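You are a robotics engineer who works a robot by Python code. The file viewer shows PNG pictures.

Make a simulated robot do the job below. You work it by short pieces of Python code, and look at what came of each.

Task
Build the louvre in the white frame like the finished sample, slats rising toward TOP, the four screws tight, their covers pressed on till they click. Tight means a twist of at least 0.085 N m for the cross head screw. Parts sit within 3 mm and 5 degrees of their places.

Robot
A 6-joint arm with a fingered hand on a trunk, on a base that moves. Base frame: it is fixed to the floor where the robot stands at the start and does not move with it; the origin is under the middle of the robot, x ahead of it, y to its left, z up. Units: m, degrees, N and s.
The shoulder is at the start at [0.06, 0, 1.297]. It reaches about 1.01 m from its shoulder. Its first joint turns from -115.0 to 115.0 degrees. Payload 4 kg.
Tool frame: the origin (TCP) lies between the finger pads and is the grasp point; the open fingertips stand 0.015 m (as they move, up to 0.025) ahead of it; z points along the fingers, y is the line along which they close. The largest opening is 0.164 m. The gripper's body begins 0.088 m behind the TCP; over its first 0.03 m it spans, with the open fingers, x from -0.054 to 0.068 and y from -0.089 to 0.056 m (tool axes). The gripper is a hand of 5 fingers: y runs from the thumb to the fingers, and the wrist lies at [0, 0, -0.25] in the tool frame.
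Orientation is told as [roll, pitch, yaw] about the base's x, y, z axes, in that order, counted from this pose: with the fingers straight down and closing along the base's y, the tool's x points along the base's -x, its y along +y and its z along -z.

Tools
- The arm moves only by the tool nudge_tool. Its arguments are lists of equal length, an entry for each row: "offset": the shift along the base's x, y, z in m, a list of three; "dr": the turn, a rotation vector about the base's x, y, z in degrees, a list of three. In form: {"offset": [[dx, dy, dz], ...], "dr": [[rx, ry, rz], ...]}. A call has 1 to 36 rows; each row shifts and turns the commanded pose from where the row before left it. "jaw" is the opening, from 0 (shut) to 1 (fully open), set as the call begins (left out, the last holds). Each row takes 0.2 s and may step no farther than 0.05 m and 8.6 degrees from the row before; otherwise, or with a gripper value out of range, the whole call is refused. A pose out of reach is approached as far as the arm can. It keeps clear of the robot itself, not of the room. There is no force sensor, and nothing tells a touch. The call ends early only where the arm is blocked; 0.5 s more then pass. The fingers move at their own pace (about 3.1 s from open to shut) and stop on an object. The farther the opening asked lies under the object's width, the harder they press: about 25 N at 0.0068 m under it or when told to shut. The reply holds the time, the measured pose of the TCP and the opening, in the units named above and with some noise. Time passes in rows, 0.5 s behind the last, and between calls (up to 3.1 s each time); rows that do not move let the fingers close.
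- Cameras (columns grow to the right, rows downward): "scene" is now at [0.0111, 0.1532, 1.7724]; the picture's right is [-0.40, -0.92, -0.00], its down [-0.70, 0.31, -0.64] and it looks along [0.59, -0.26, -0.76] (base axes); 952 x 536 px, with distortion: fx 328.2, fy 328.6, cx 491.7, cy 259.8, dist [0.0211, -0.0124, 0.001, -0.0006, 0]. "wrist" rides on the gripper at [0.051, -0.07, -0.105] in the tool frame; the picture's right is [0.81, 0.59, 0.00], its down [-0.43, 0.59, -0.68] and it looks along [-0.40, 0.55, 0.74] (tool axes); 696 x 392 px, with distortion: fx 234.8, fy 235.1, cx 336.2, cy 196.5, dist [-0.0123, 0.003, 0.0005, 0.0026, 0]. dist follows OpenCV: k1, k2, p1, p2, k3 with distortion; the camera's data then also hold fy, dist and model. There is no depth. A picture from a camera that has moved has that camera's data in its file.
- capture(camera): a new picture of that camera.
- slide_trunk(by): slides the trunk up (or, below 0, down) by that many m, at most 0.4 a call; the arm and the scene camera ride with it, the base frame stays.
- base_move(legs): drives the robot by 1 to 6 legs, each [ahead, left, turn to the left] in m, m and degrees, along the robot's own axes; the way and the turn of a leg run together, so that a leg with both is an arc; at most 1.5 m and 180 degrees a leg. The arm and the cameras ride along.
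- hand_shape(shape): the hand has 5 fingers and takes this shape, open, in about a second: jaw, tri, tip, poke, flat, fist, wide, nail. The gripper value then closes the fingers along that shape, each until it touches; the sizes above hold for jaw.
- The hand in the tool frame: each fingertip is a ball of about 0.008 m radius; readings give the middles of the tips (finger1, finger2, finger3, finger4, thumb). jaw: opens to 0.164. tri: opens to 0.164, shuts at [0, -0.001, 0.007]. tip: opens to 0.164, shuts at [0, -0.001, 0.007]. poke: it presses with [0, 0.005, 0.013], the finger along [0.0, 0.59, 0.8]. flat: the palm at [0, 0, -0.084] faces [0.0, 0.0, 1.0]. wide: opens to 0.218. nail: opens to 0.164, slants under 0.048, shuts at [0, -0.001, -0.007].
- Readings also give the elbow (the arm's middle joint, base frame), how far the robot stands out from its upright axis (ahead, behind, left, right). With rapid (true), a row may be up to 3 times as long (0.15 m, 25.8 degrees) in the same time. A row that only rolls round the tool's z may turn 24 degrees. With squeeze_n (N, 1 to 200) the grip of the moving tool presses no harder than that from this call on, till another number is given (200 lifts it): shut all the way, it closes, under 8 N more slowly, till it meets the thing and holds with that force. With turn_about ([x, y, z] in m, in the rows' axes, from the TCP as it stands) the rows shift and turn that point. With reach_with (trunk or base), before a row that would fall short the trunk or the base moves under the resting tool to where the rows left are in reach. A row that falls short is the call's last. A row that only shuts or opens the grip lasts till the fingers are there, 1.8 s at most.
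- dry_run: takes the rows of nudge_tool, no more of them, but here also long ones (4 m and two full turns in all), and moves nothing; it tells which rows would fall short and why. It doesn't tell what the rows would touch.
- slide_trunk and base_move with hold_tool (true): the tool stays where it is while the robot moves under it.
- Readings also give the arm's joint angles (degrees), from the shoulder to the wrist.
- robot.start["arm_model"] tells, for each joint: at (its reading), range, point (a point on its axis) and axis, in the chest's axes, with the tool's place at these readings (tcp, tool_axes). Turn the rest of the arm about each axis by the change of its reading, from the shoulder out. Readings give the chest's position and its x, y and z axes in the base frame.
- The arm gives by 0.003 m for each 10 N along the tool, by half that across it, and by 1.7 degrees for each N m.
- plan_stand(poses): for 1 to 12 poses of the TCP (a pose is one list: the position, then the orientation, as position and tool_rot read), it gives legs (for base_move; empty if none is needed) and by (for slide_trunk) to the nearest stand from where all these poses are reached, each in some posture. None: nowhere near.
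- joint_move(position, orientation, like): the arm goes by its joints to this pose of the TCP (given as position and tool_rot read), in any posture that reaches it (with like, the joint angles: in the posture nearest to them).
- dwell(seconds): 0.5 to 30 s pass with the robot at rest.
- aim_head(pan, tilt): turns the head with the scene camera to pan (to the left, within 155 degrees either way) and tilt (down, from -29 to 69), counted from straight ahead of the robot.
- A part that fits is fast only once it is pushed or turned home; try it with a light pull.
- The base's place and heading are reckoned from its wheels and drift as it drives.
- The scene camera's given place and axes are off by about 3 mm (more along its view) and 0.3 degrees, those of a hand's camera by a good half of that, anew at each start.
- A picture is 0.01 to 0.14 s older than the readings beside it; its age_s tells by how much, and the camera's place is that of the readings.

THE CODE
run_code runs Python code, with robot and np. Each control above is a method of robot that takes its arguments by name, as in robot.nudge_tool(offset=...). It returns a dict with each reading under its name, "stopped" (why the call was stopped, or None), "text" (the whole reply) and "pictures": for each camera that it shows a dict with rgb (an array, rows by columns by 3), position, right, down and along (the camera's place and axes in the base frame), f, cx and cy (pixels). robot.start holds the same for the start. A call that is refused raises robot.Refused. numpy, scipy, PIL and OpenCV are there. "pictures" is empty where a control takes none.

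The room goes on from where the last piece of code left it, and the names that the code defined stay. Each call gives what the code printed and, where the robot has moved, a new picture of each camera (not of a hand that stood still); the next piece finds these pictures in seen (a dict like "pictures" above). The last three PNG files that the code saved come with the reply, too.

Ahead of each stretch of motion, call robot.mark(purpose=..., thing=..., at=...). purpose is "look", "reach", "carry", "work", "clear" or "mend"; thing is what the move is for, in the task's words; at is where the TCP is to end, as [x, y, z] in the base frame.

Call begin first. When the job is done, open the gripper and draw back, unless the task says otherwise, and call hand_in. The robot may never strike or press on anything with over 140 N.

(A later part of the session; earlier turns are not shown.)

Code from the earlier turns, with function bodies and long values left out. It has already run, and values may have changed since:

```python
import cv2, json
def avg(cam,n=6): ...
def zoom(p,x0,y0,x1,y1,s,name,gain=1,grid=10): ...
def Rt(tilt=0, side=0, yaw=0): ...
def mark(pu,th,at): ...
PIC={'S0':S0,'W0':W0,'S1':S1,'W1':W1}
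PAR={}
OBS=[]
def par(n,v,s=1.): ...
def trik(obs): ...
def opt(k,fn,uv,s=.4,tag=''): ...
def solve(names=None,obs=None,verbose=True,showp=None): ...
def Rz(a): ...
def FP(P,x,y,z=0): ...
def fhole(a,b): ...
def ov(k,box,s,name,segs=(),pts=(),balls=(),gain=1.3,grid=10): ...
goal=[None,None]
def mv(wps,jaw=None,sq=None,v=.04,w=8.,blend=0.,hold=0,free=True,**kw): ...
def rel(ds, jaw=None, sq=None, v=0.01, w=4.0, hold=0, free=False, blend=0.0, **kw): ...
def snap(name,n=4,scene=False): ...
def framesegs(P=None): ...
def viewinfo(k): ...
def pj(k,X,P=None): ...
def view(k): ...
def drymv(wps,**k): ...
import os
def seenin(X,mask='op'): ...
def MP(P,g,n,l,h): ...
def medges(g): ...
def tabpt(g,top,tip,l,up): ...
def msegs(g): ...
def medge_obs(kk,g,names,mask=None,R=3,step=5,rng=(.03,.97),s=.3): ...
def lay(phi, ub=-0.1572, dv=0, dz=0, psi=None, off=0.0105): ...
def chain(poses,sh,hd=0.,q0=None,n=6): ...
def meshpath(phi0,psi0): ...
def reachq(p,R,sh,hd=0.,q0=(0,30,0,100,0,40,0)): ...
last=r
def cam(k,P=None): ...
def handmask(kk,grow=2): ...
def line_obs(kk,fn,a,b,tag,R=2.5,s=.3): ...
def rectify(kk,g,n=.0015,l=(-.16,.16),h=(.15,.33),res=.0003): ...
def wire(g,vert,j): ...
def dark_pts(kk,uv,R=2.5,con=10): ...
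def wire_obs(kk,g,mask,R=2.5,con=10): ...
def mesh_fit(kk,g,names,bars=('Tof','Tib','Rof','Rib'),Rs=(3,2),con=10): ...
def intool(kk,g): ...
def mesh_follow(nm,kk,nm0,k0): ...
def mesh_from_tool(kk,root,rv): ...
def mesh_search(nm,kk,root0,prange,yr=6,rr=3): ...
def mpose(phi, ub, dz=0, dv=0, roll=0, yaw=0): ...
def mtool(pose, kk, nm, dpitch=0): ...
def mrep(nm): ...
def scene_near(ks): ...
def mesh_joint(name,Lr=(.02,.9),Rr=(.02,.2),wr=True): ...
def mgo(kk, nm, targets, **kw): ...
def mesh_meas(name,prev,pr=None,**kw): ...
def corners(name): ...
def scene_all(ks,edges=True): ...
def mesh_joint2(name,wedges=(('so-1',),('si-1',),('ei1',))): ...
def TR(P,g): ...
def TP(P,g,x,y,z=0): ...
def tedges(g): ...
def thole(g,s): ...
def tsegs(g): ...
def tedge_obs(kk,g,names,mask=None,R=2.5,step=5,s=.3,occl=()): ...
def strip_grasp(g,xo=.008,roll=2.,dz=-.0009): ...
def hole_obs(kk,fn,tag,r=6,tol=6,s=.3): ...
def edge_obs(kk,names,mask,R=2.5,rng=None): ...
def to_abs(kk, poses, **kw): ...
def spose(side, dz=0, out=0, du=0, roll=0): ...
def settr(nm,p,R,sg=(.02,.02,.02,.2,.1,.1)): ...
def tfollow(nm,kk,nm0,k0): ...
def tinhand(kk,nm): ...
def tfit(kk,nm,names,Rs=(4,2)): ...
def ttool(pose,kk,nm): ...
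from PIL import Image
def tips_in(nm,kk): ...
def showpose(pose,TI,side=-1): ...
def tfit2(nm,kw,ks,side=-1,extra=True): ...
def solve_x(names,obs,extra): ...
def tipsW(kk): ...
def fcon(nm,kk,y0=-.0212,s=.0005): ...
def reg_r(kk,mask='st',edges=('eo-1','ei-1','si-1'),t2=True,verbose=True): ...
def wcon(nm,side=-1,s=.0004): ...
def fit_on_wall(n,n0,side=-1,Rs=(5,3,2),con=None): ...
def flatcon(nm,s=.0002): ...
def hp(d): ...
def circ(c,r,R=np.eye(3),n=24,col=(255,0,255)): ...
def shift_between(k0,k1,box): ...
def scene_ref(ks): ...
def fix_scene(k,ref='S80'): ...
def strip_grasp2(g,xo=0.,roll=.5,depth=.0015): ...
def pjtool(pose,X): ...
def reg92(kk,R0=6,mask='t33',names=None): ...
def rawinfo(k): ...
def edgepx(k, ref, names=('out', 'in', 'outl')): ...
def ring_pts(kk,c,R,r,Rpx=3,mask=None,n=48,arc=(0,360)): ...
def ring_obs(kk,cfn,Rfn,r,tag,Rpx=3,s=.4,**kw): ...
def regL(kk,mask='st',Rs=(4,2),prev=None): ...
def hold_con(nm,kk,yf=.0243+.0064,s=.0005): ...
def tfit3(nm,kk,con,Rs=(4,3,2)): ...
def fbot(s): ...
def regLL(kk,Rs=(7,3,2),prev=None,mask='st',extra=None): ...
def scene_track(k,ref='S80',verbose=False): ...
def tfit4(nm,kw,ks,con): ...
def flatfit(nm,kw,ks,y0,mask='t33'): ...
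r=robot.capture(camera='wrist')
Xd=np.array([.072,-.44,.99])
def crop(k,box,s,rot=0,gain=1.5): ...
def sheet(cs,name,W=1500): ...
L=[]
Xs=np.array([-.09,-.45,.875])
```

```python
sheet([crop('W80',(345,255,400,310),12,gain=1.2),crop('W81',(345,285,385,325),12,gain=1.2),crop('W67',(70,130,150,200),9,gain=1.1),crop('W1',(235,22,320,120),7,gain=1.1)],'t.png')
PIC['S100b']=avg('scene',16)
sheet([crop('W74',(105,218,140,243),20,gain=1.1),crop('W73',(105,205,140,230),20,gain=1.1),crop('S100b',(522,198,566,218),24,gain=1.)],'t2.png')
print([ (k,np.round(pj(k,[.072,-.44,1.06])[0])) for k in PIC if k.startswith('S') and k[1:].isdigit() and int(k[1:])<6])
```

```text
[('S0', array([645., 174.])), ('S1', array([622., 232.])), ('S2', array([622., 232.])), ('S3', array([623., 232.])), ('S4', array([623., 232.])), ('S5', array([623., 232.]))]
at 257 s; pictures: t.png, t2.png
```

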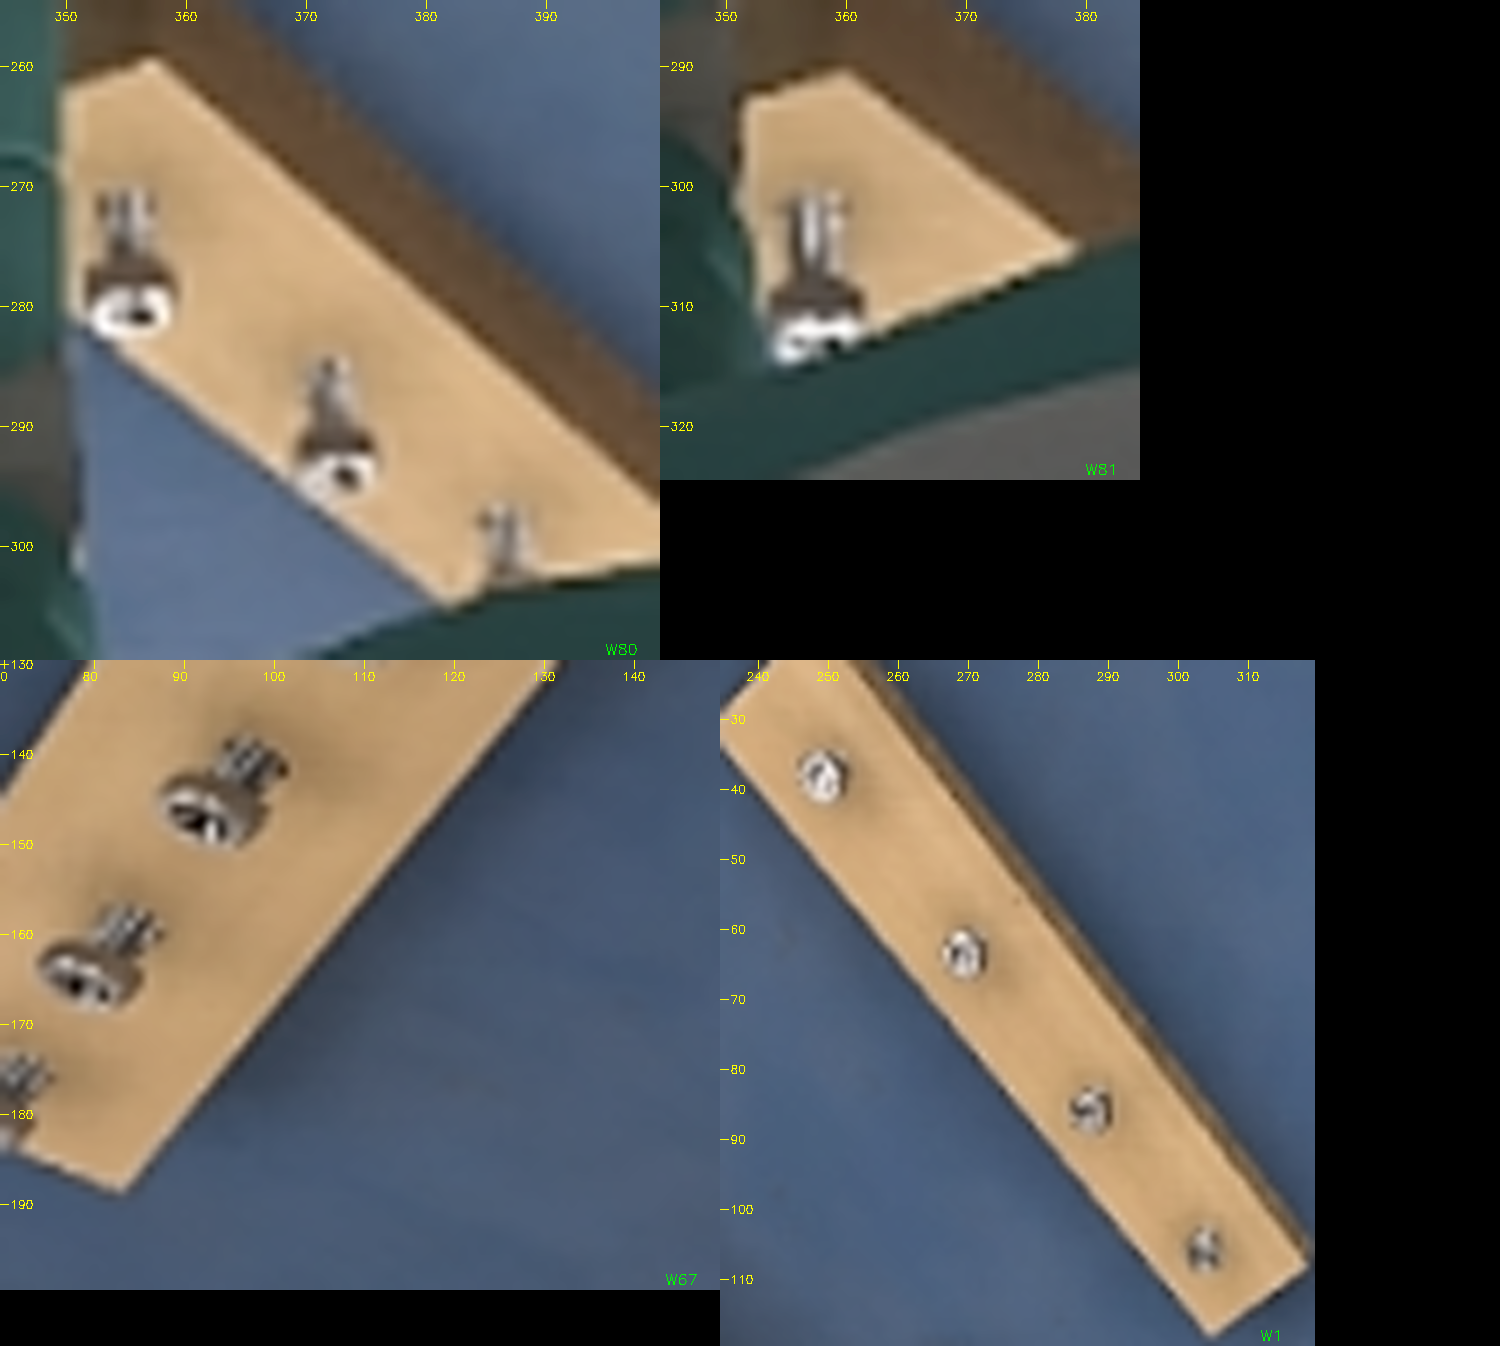

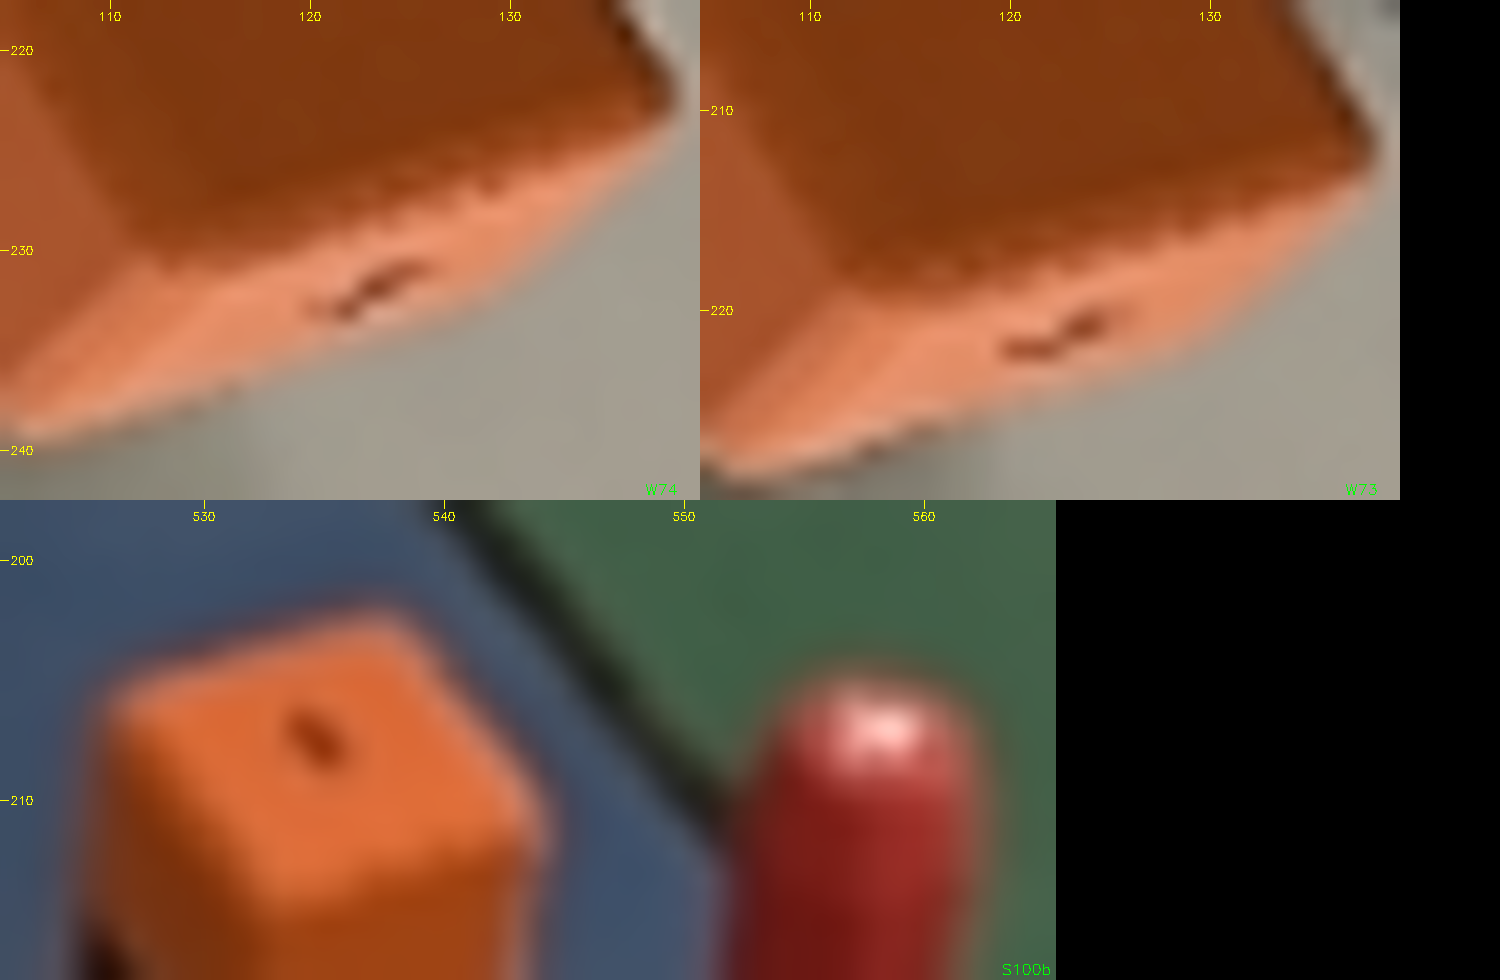

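```python
scene_track('S100b')
for k in('W1','W2','W57','W58','W67','W80','W81','S100b','S68'):
    print(k,'v'+k in PAR,[o[5] for o in OBS if o[1]==k][:14])
X1,r=trik([('W80',(355.6,280.6)),('W1',(304,105.5)),('S100b',(545.2,300.2))]);print(X1,r)
X2,r=trik([('W80',(372.8,294.2)),('W1',(287.5,86)),('S100b',(556.8,295.4))]);print(X2,r)
X3,r=trik([('W1',(269.5,63.5)),('S100b',(568.4,290.8))]);print(X3,r)
X4,r=trik([('W1',(249.3,38.3)),('S100b',(579.7,286.4))]);print(X4,r)
for k in('W57','W58','W67','W80','W81','W2'): print(k,np.round(pj(k,[X1,X2,X3,X4]),1).tolist())
```

```text
S100b 8 patches, rms 0.041
W1 True ['h(-1, -1)', 'h(1, -1)', 'h(1, 1)', 's1n', 's1f', 's2n', 's2f', 'Rin', 'Nin', 'Fout']
W2 True ['h(-1, -1)', 'h(1, -1)', 's1n', 's1f', 's2n', 's2f', 'Rin', 'Rout', 'Fout', 'Fbot', 'c', 'd', 'e', 'k']
W57 True ['bead', '@so-1', '@si-1', '@si1', '@eo1', '@ei1', '@hRtop', '@hRtop', '@hRtop', '@hRtop', '@hRtop', '@hRtop', '@hRtop', '@hRtop']
W58 True ['bead', '@so-1', '@si-1', '@si1', '@eo1', '@ei1', '@hLtop', '@hLtop', '@hLlip', '@hRtop', '@hRtop', '@hRtop', '@hRtop', '@hRtop']
W67 True ['@s2n', '@s2f', '@s1f', '@h', 'e_so-1', 'e_si-1', 'e_eo1', 'e_ei1', 'tt1out', 'tth', 'tt2out', 'tth', 'tth']
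W80 True ['@so-1', '@eo-1', '@ei-1', '@h', 'tth', 'tt1out', 'tt2out', 'tt2inl', 'tt2f']
W81 True ['@so-1', '@si-1', '@h', '@t2', '@t2', '@t1', 'tt1out']
S100b True ['trk', 'trk', 'trk', 'trk', 'trk', 'trk', 'trk', 'trk']
S68 False []
[-0.1091 -0.3976  0.8744] [0.5, 1.3, 0.9]
[-0.1086 -0.4371  0.8749] [0.2, 1.1, 1.2]
[-0.1094 -0.4768  0.8772] [1.4, 1.4]
[-0.11   -0.5161  0.8786] [1.6, 1.6]
W57 [[28.2, 175.7], [19.8, 189.8], [9.8, 202.4], [1.4, 213.8]]
W58 [[23.1, 187.5], [14.5, 201.6], [4.1, 214.2], [-4.4, 225.7]]
W67 [[106.6, 125.9], [92.0, 147.3], [76.7, 166.7], [63.9, 183.4]]
W80 [[355.2, 280.5], [372.9, 294.4], [387.7, 308.0], [400.7, 319.3]]
W81 [[357.2, 312.5], [376.4, 325.3], [392.2, 338.2], [406.0, 348.5]]
W2 [[241.8, 50.5], [212.9, 51.7], [182.9, 52.0], [153.5, 52.3]]
at 257 s; pictures: none, as the robot has not moved
```

```python
Xc,r=trik([('W80',(357.5,259.3)),('W81',(360,290.3)),('W1',(305,118)),('S100b',(536.2,299.8))]);print('bar corner',Xc,r)
par('sb',[-.109,-.3976,.8745,0,.04],(.005,.005,.005,.05,.0005))
def scw(i,dz=0): return lambda P:P['sb'][:3]+Rz(P['sb'][3])@np.array([0,-i*P['sb'][4],dz])
OBS[:]=[o for o in OBS if o[5]!='scw']
for k,i,uv,s in[('W80',0,(355.3,280.5),.3),('W80',1,(372.6,294.2),.3),('W81',0,(357.5,312.7),.3),('W67',1,(92.5,147.3),.3),('W67',2,(78.5,166),.3),('W1',0,(303.9,105.7),.5),('W1',1,(287.4,86),.5),('W1',2,(269.4,63.6),.5),('W1',3,(249.2,38.3),.5),('S100b',1,(556.8,295.4),.3),('S100b',2,(568.4,290.7),.3),('S100b',3,(579.7,286.4),.3)]:
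    opt(k,scw(i),uv,s,'scw')
solve(['sb'],[o for o in OBS if o[5]=='scw'])
def screwsegs(top,R=np.eye(3),rh=.005,hh=.0045,rs=.0024,L=.013):
    d=R[:,2];return circ(top-d*.0008,rh,R,16,(0,255,0))+circ(top-d*hh,rh,R,16,(0,160,255))+circ(top-d*L,rs,R,12,(255,0,0))
S=sum([screwsegs(scw(i)(PAR),L=PAR['sb'][2]-Xc[2]) for i in range(4)],[])
ov('W81',(345,290,375,320),22,'a.png',segs=S,gain=1.1);ov('W80',(345,262,385,302),16,'b.png',segs=S,gain=1.1);ov('W67',(68,132,108,172),16,'c.png',segs=S,gain=1.1);ov('W1',(275,75,315,115),16,'d.png',segs=S,gain=1.1)
sheet([np.array(Image.open(n+'.png')) for n in'abcd'],'t.png',1320)
for n in'abcd': os.remove(n+'.png')
```

```text
bar corner [-0.0921 -0.3772  0.8636] [0.2, 0.4, 1.3, 1.5]
sb [-108.4 -396.8  874.9   -2.7   40.1] +- [0.3 0.5 0.3 4.8 0.2]
W1 scw [-0.5  1. ] | W1 scw [-0.3  0.6] | W1 scw [-0.6  0.5] | W1 scw [-0.9  0.4]
at 257 s; pictures: t.png
```

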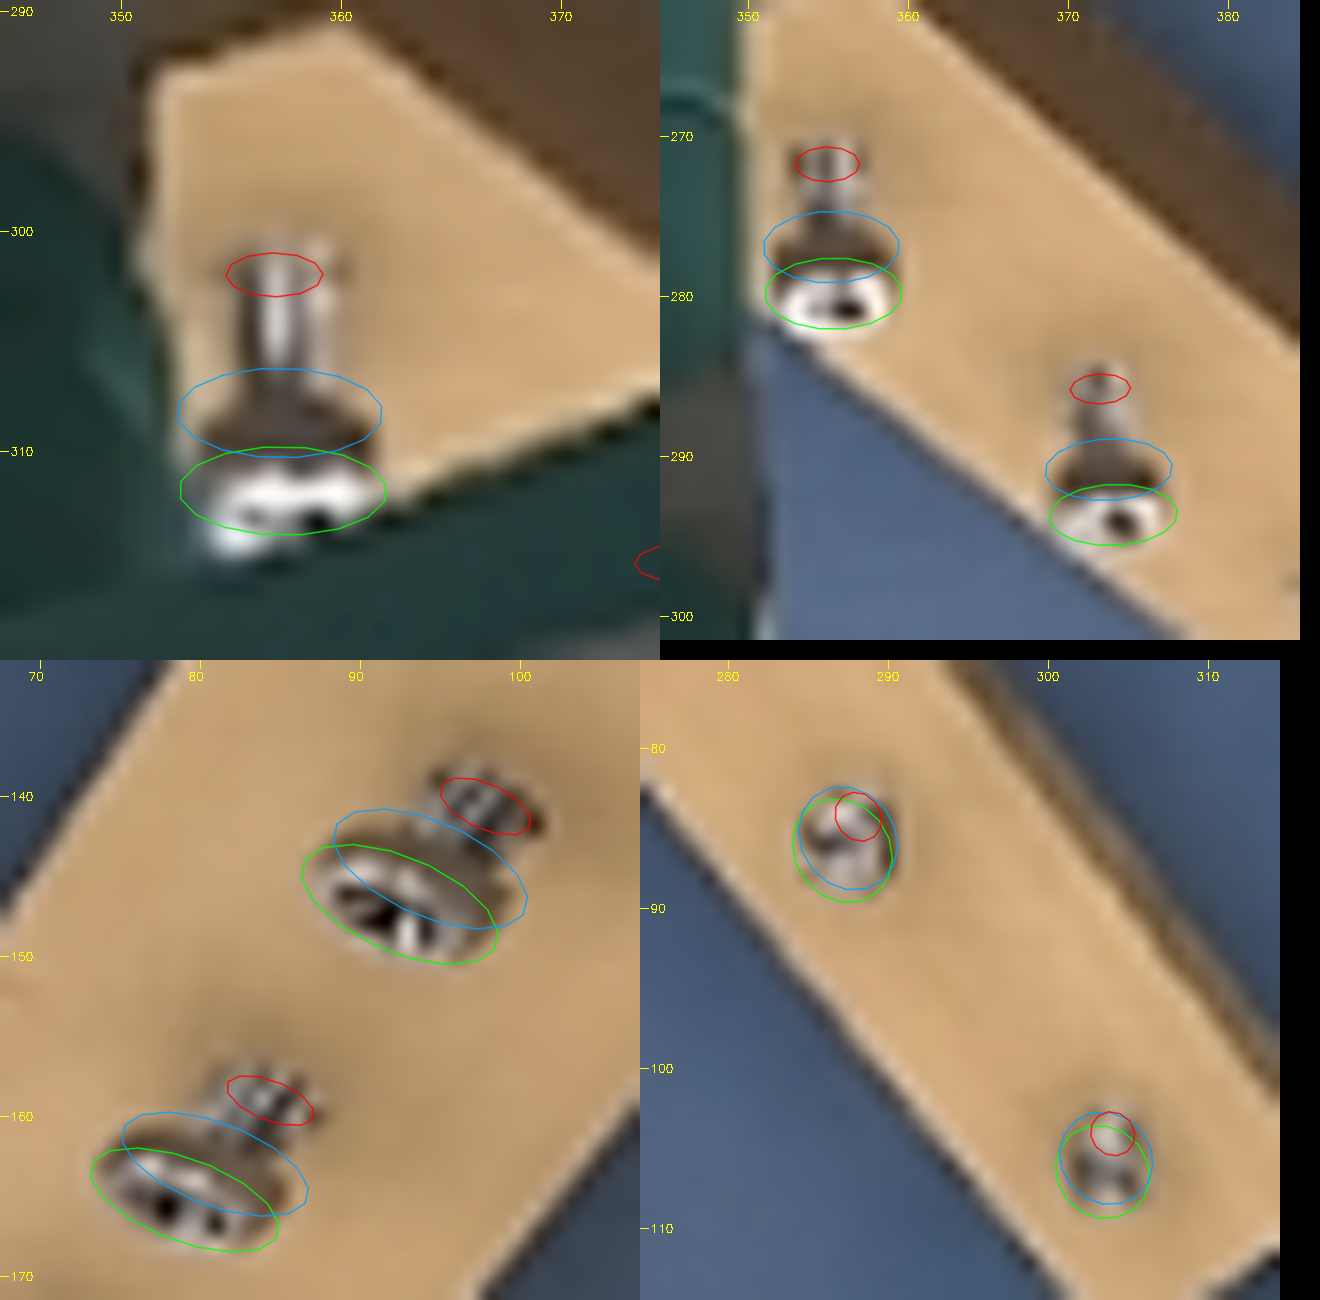

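```python
mark('clear','left strip',goal[0]+[-.01,.002,.03])
rel([(np.array([0,.0012,.0012]),None),(np.array([-.002,.0005,.012]),None),(np.array([-.012,-.004,.02]),[6,0,0])],jaw=.34,sq=10,v=[.001,.012,.02],w=8,blend=.5)
snap('101',6,scene=True);scene_track('S101');print(last['gripper_width'],last['fingertips'])
regLL('W101',Rs=(5,3,2),prev='W99',mask='t33')
ov('W101',(0,0,696,392),2,'w.png',segs=tsegs('tL')+framesegs()[:4]+circ(fhole(1,1)(PAR)+[0,0,.0038],.0031),grid=50,gain=1.4)
print('strip shift',shift_between('S100','S101',(340,375,366,408)),'frame',shift_between('S100','S101',(350,402,390,425)))
```

```text
t 259.3 p [-0.0293  0.1498  0.9408] off mm [-2.8 -2.2 -2. ] deg [-0.38  0.08 -0.07] w 0.0546 stop None
S101 5 patches, rms 0.016
0.0546 [[0.1114, -0.0368, -0.0105], [0.0209, 0.029, 0.0075], [-0.0204, 0.0286, 0.0067], [-0.1122, -0.0371, -0.0111], [-0.0003, -0.0345, 0.0066]]
vW101 [ 1.4  0.3 -1.2  2.5  1.9 -1.2] +- [0.7 0.8 0.2 2.5 1.6 0.9]

[('@eo1', 72), ('@ei1', 58), ('@eo-1', 11), ('@ei-1', 9), ('@bot', 30), ('tRf', 2), ('ttRout', 12)]
strip shift [-0.02 -0.13] frame [-0.12 -0.07]
at 259 s; pictures: scene, wrist, w.png
```

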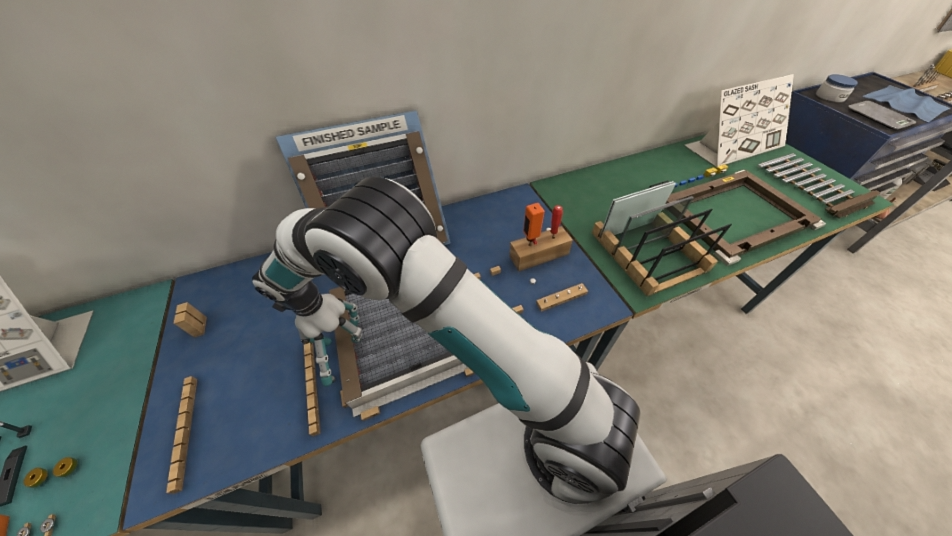

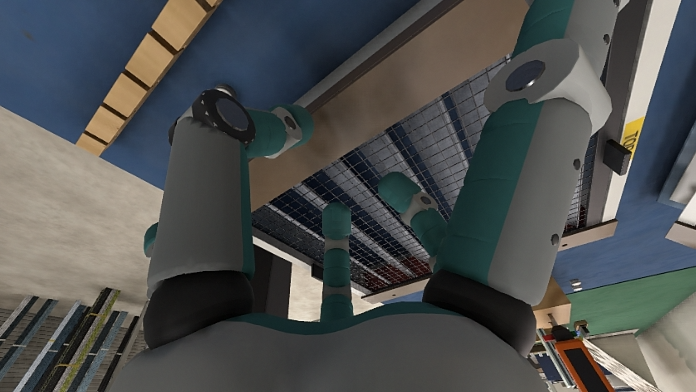

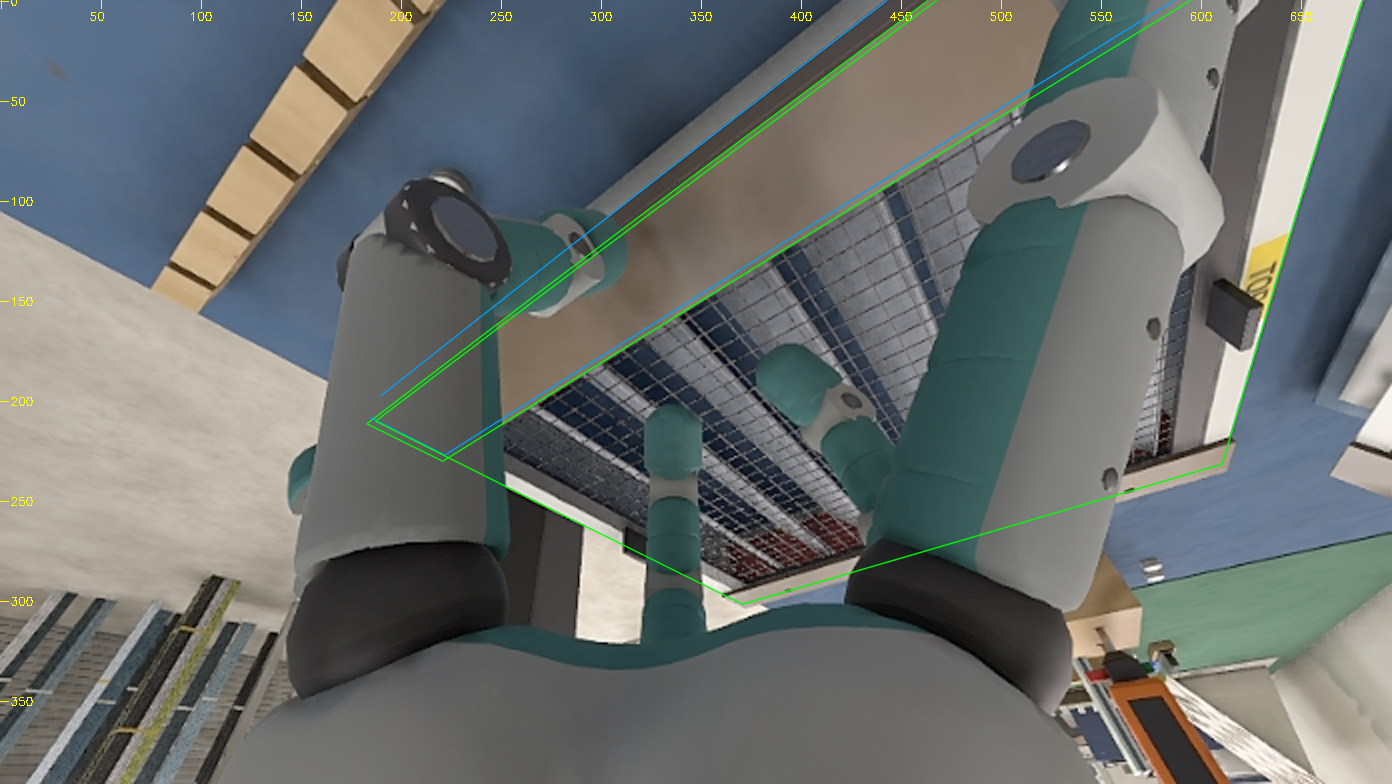

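```python
ZB=.8636;ZG=ZB+.0175
def sgrasp(i): return np.r_[scw(i)(PAR)[:2]+[.0005,0],ZG]
g=sgrasp(0);R0=Rt(0,0,0)
wps=[(np.array([-.05,.05,.965]),Rt(0,0,-70)),(np.array([-.10,-.33,.96]),Rt(0,0,-5)),(g+[-.002,-.004,.042],R0)]
drymv(wps,v=[.045,.048,.03],w=8.,blend=1.)
mark('reach','screw',g)
mv(wps,jaw=.135,v=[.045,.048,.03],w=8.,blend=1.,hold=1)
snap('102',6,scene=True);scene_track('S102');view('W102');print(last['gripper_width'],last['fingertips'],last['joint angles'])
S=sum([screwsegs(scw(i)(PAR),rh=.00475,hh=.0037,rs=.0025,L=PAR['sb'][2]-ZB) for i in range(4)],[])
ov('W102',(0,0,696,392),2,'w.png',segs=S+tsegs('tR')+framesegs(),balls=[(x,.008) for x in tipsW('W102')],grid=50,gain=1.2)
zoom(PIC['W102'],280,100,400,230,9,'w2.png',1.3,10)
```

```text
rows 15 maxerr 0.0 min [-39.  20.  91.  -6.  28. -29.] max [ 29.  44. 130.   0.  49. 134.] step [ 7.  5.  7.  2.  4. 14.] end [ 29.  28. 124.   0.  28. -29.]
every row is in reach
t 263.6 p [-0.1095 -0.4005  0.9201] off mm [ 0.4  0.4 -3. ] deg [-0.23  0.02  0.23] w 0.0225 stop None
S102 11 patches, rms 0.02
0.0225 [[0.1132, -0.0371, -0.0112], [0.0103, 0.0149, 0.0073], [-0.011, 0.0154, 0.0058], [-0.1141, -0.0367, -0.0114], [-0.0005, -0.0193, 0.0057]] [28.6, 28.2, 0.0, 124.5, -0.3, 27.1, -28.2]
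at 264 s; pictures: scene, wrist, w.png, w2.png
```

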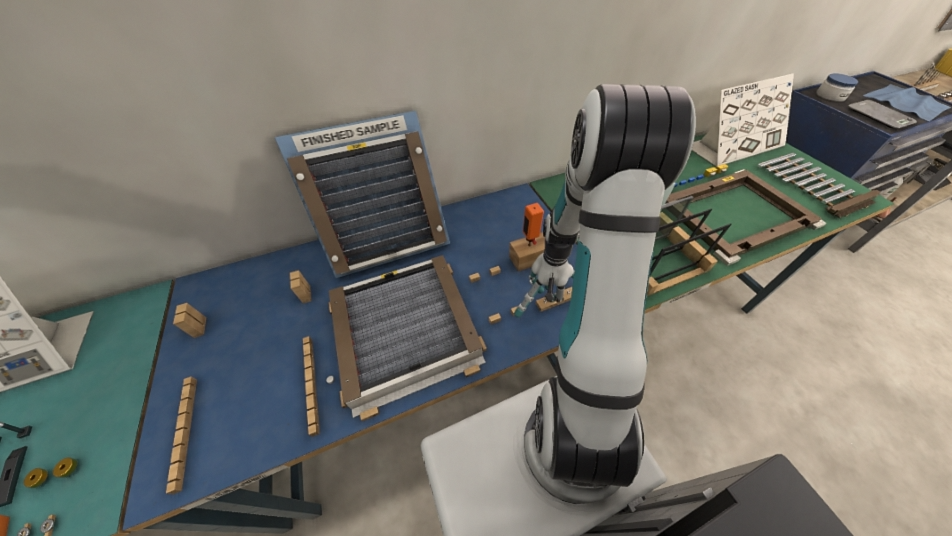

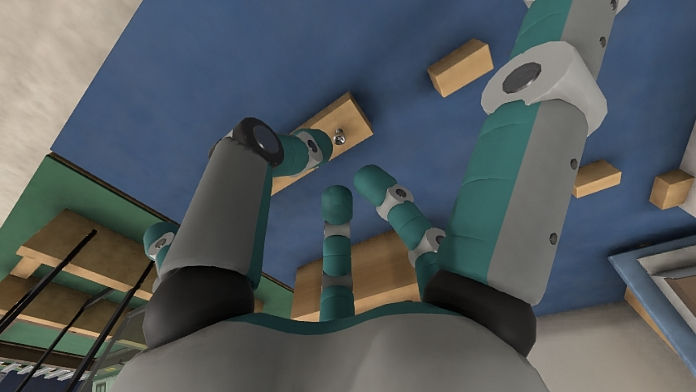

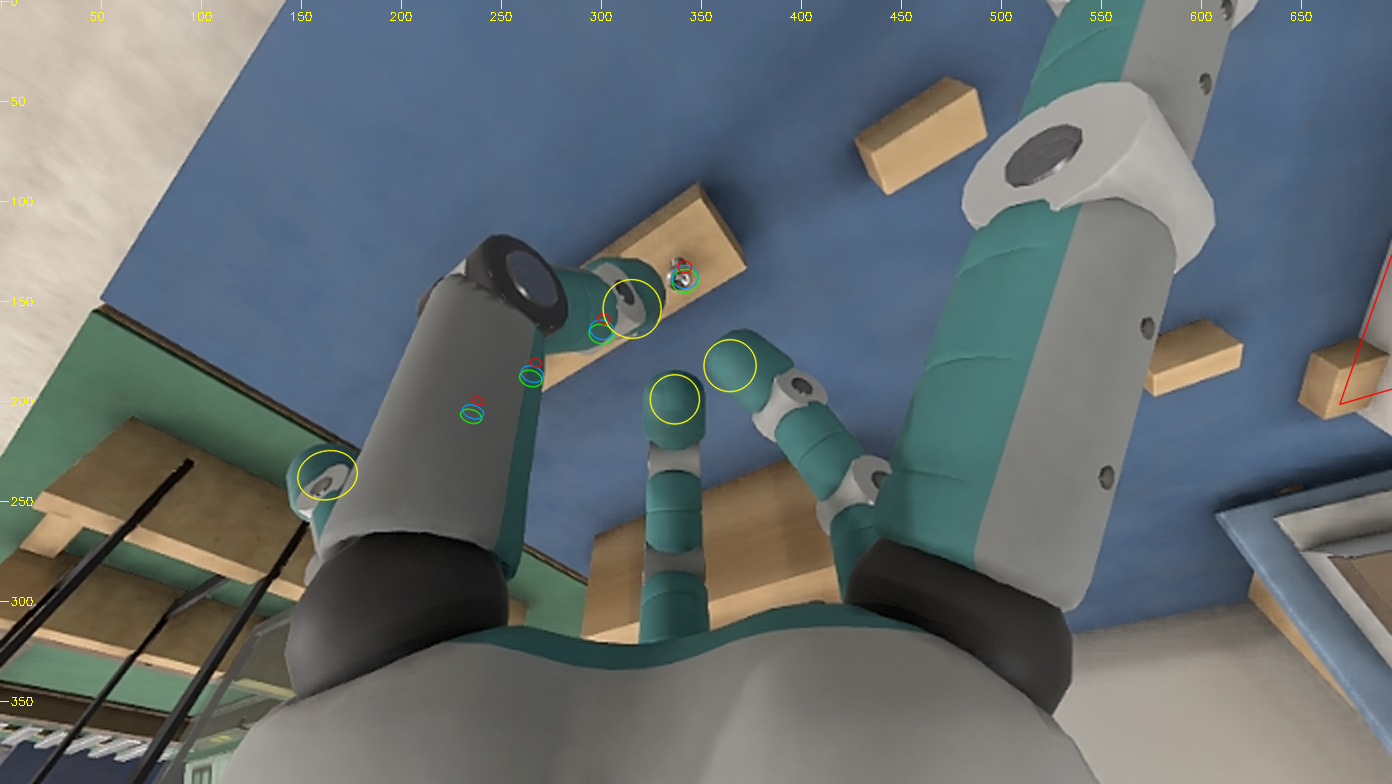

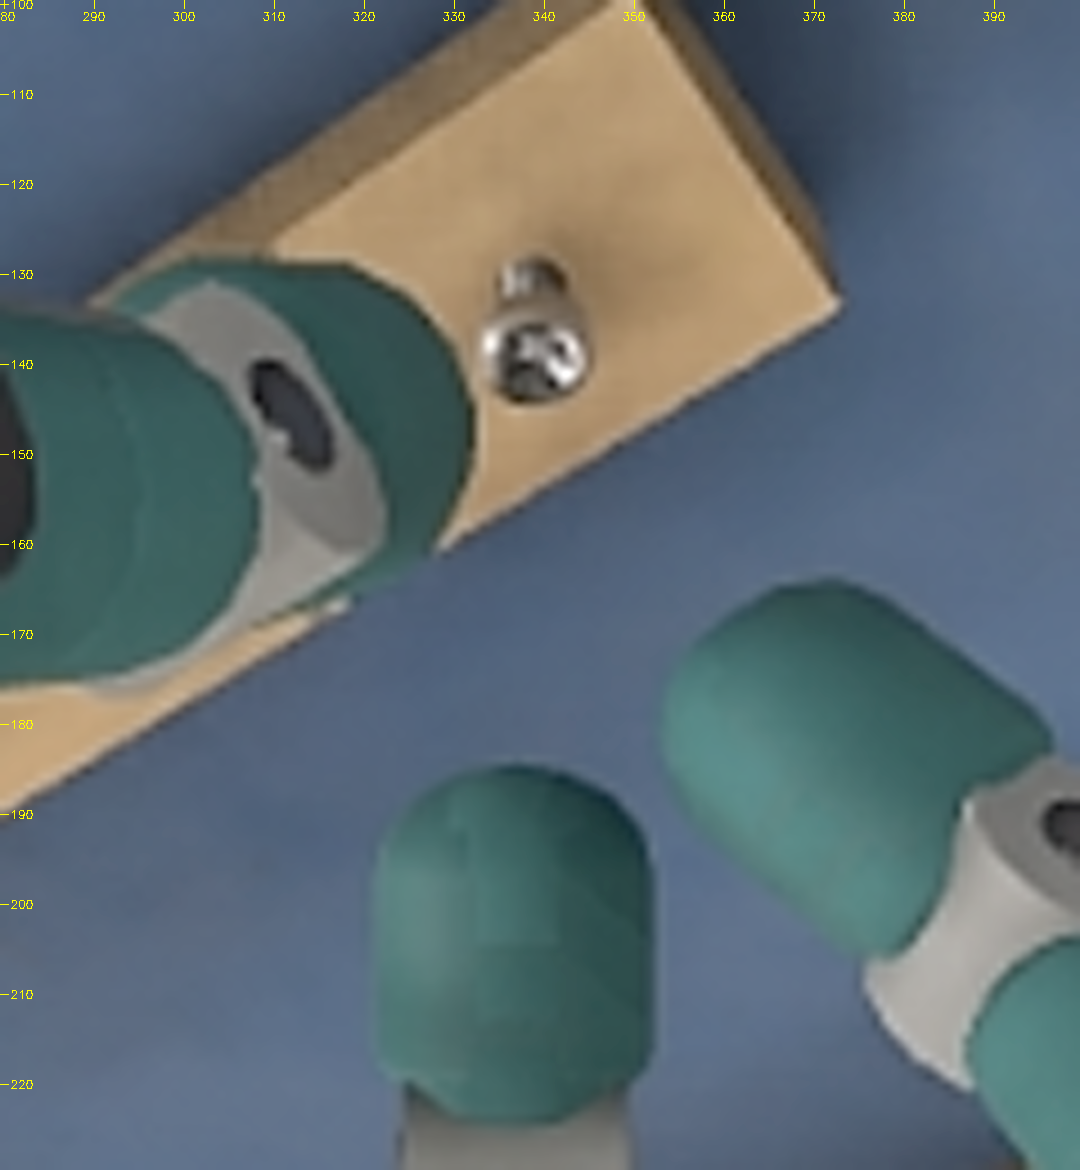

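```python
sheet([crop('W102',(335,85,385,140),9,gain=1.3),crop('W102',(420,30,500,102),7,gain=1.3),crop('W102',(565,152,696,215),5,gain=1.3),crop('W92',(455,118,495,172),8,gain=1.3),crop('W92',(290,208,330,255),8,gain=1.3),crop('S100b',(465,260,530,320),8,gain=1.2),crop('S102',(465,260,530,330),7,gain=1.2)],'t.png',1640)
```

```text
at 264 s; pictures: t.png
```

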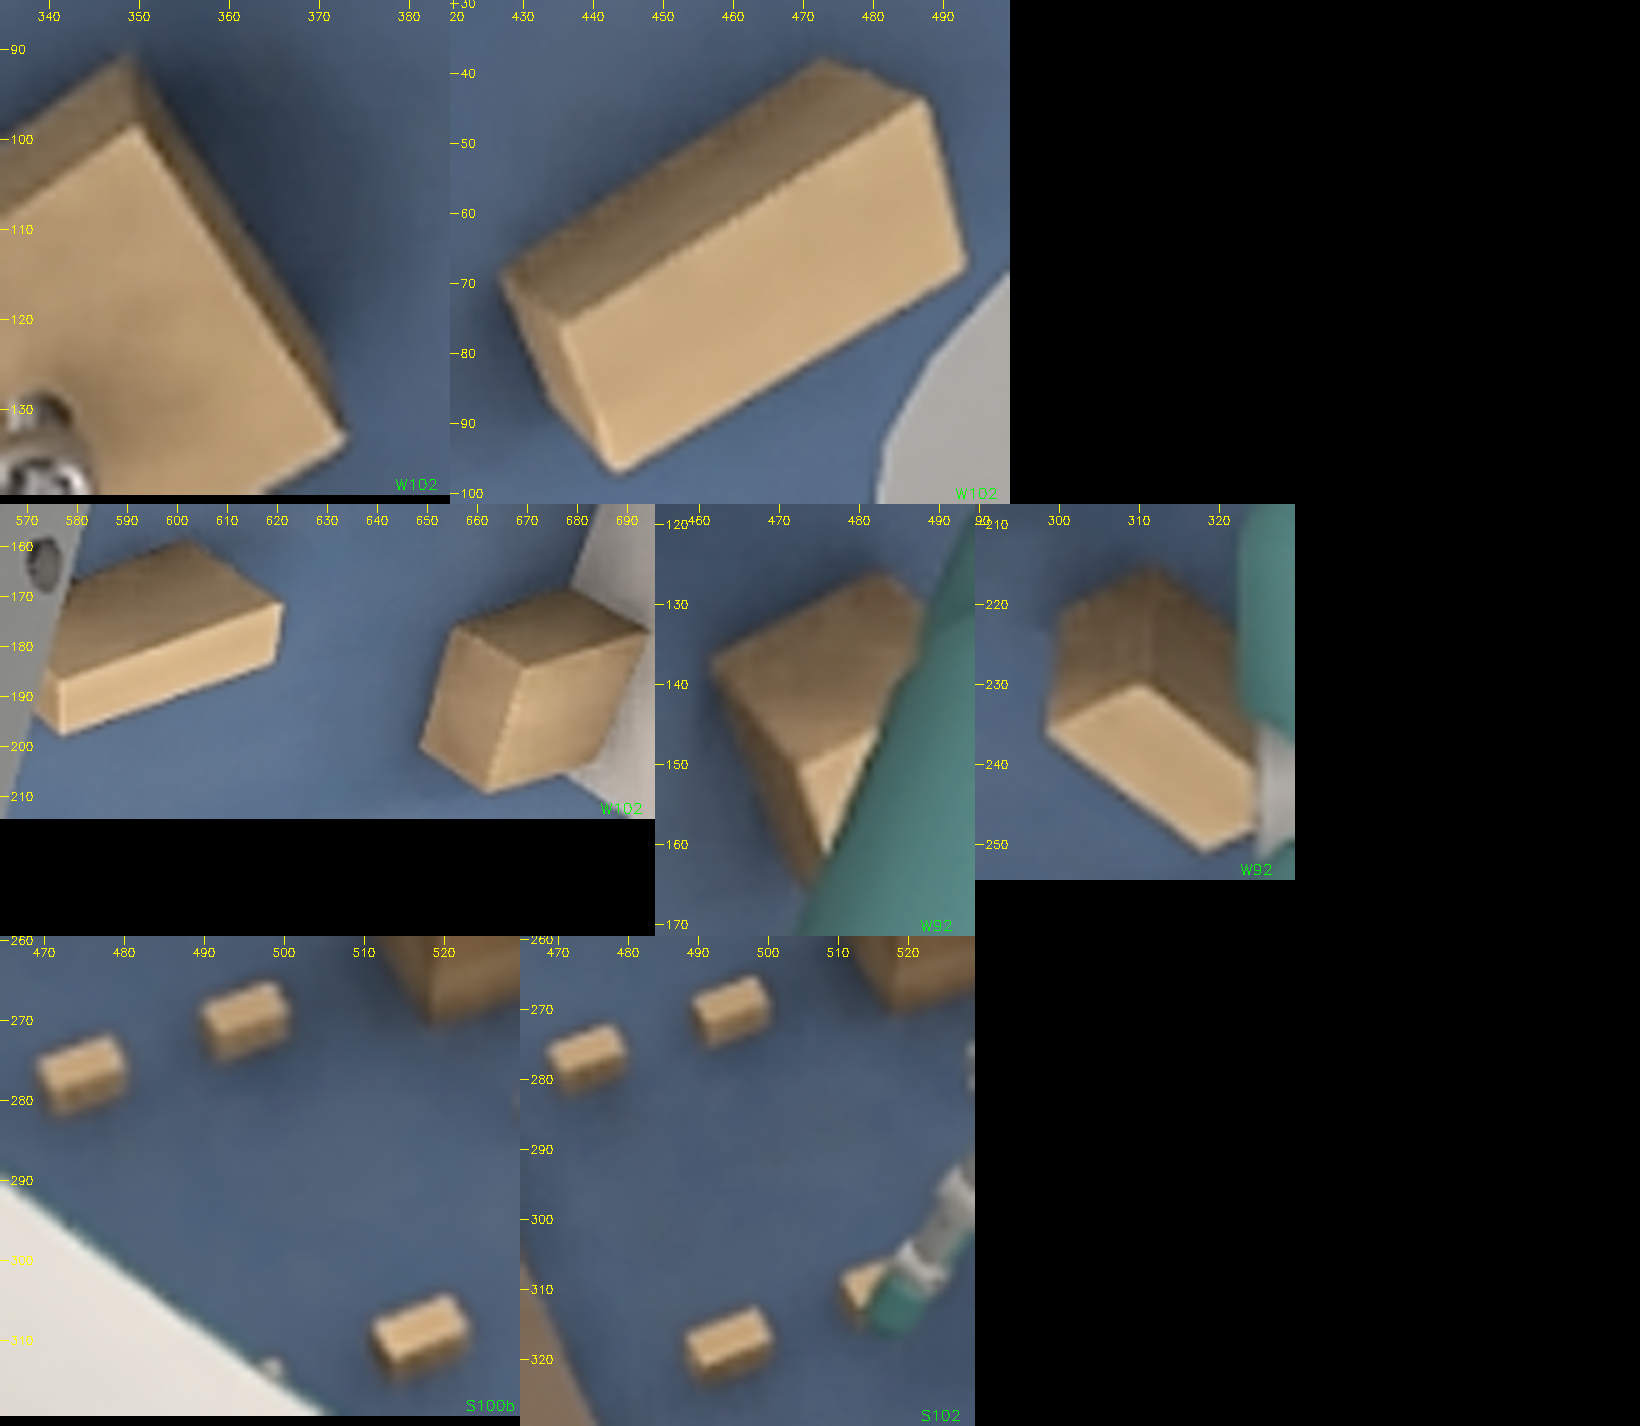

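```python
def handmask(k,grow=4):
    # hand pixels: the fixed outline of the body plus the finger chains of this picture
    m=np.zeros((392,696),np.uint8);r=PIC[k]['reading'];p,R=viewinfo(k)
    cv2.fillPoly(m,[np.array([(105,392),(145,345),(140,300),(160,262),(258,262),(262,312),(420,300),(425,265),(540,295),(540,355),(560,392)],np.int32)],1)
    o,Rc=cam(k);base=[(.038,-.0125),(.0235,.0325),(-.0235,.0325),(-.038,-.0125),(0,-.04)]
    for f,b in zip(r['fingertips'],base):
        f=np.array(f);rad=np.linalg.norm(f[:2]);d=f[:2]/rad
        if rad>.08: ch=[np.r_[b,-.085],np.r_[d*(.045+.42*rad),-.058+.3*(.007-f[2])],np.r_[d*(rad+.001),f[2]-.018],f];rr=[.014,.014,.0125,.0115]
        else: ch=[np.r_[b,-.085],np.r_[d*(.045+.52*rad),-.036],np.r_[d*(rad+.016),f[2]-.013],f+np.r_[d*.002,.001]];rr=[.015,.015,.013,.0118]
        for i in range(3):
            for t in np.linspace(0,1,14):
                X=p+R@(ch[i]+t*(ch[i+1]-ch[i]));q=(X-o)@Rc
                if q[2]<.02: continue
                uv=pj(k,X)[0];cv2.circle(m,(int(uv[0]),int(uv[1])),int((rr[i]+t*(rr[i+1]-rr[i]))/q[2]*235*np.linalg.norm(q)/q[2]*.95),1,-1)
    return cv2.dilate(m,np.ones((2*grow+1,)*2,np.uint8))>0
m=handmask('W102');im=PIC['W102']['rgb'].copy();im[m]=im[m]//2+np.array([100,0,0],np.uint8)
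m=handmask('W94');im2=PIC['W94']['rgb'].copy();im2[m]=im2[m]//2+np.array([100,0,0],np.uint8)
Image.fromarray(np.vstack([im,im2])).resize((1392,1568)).save('t.png')
```

```text
at 264 s; pictures: t.png
```

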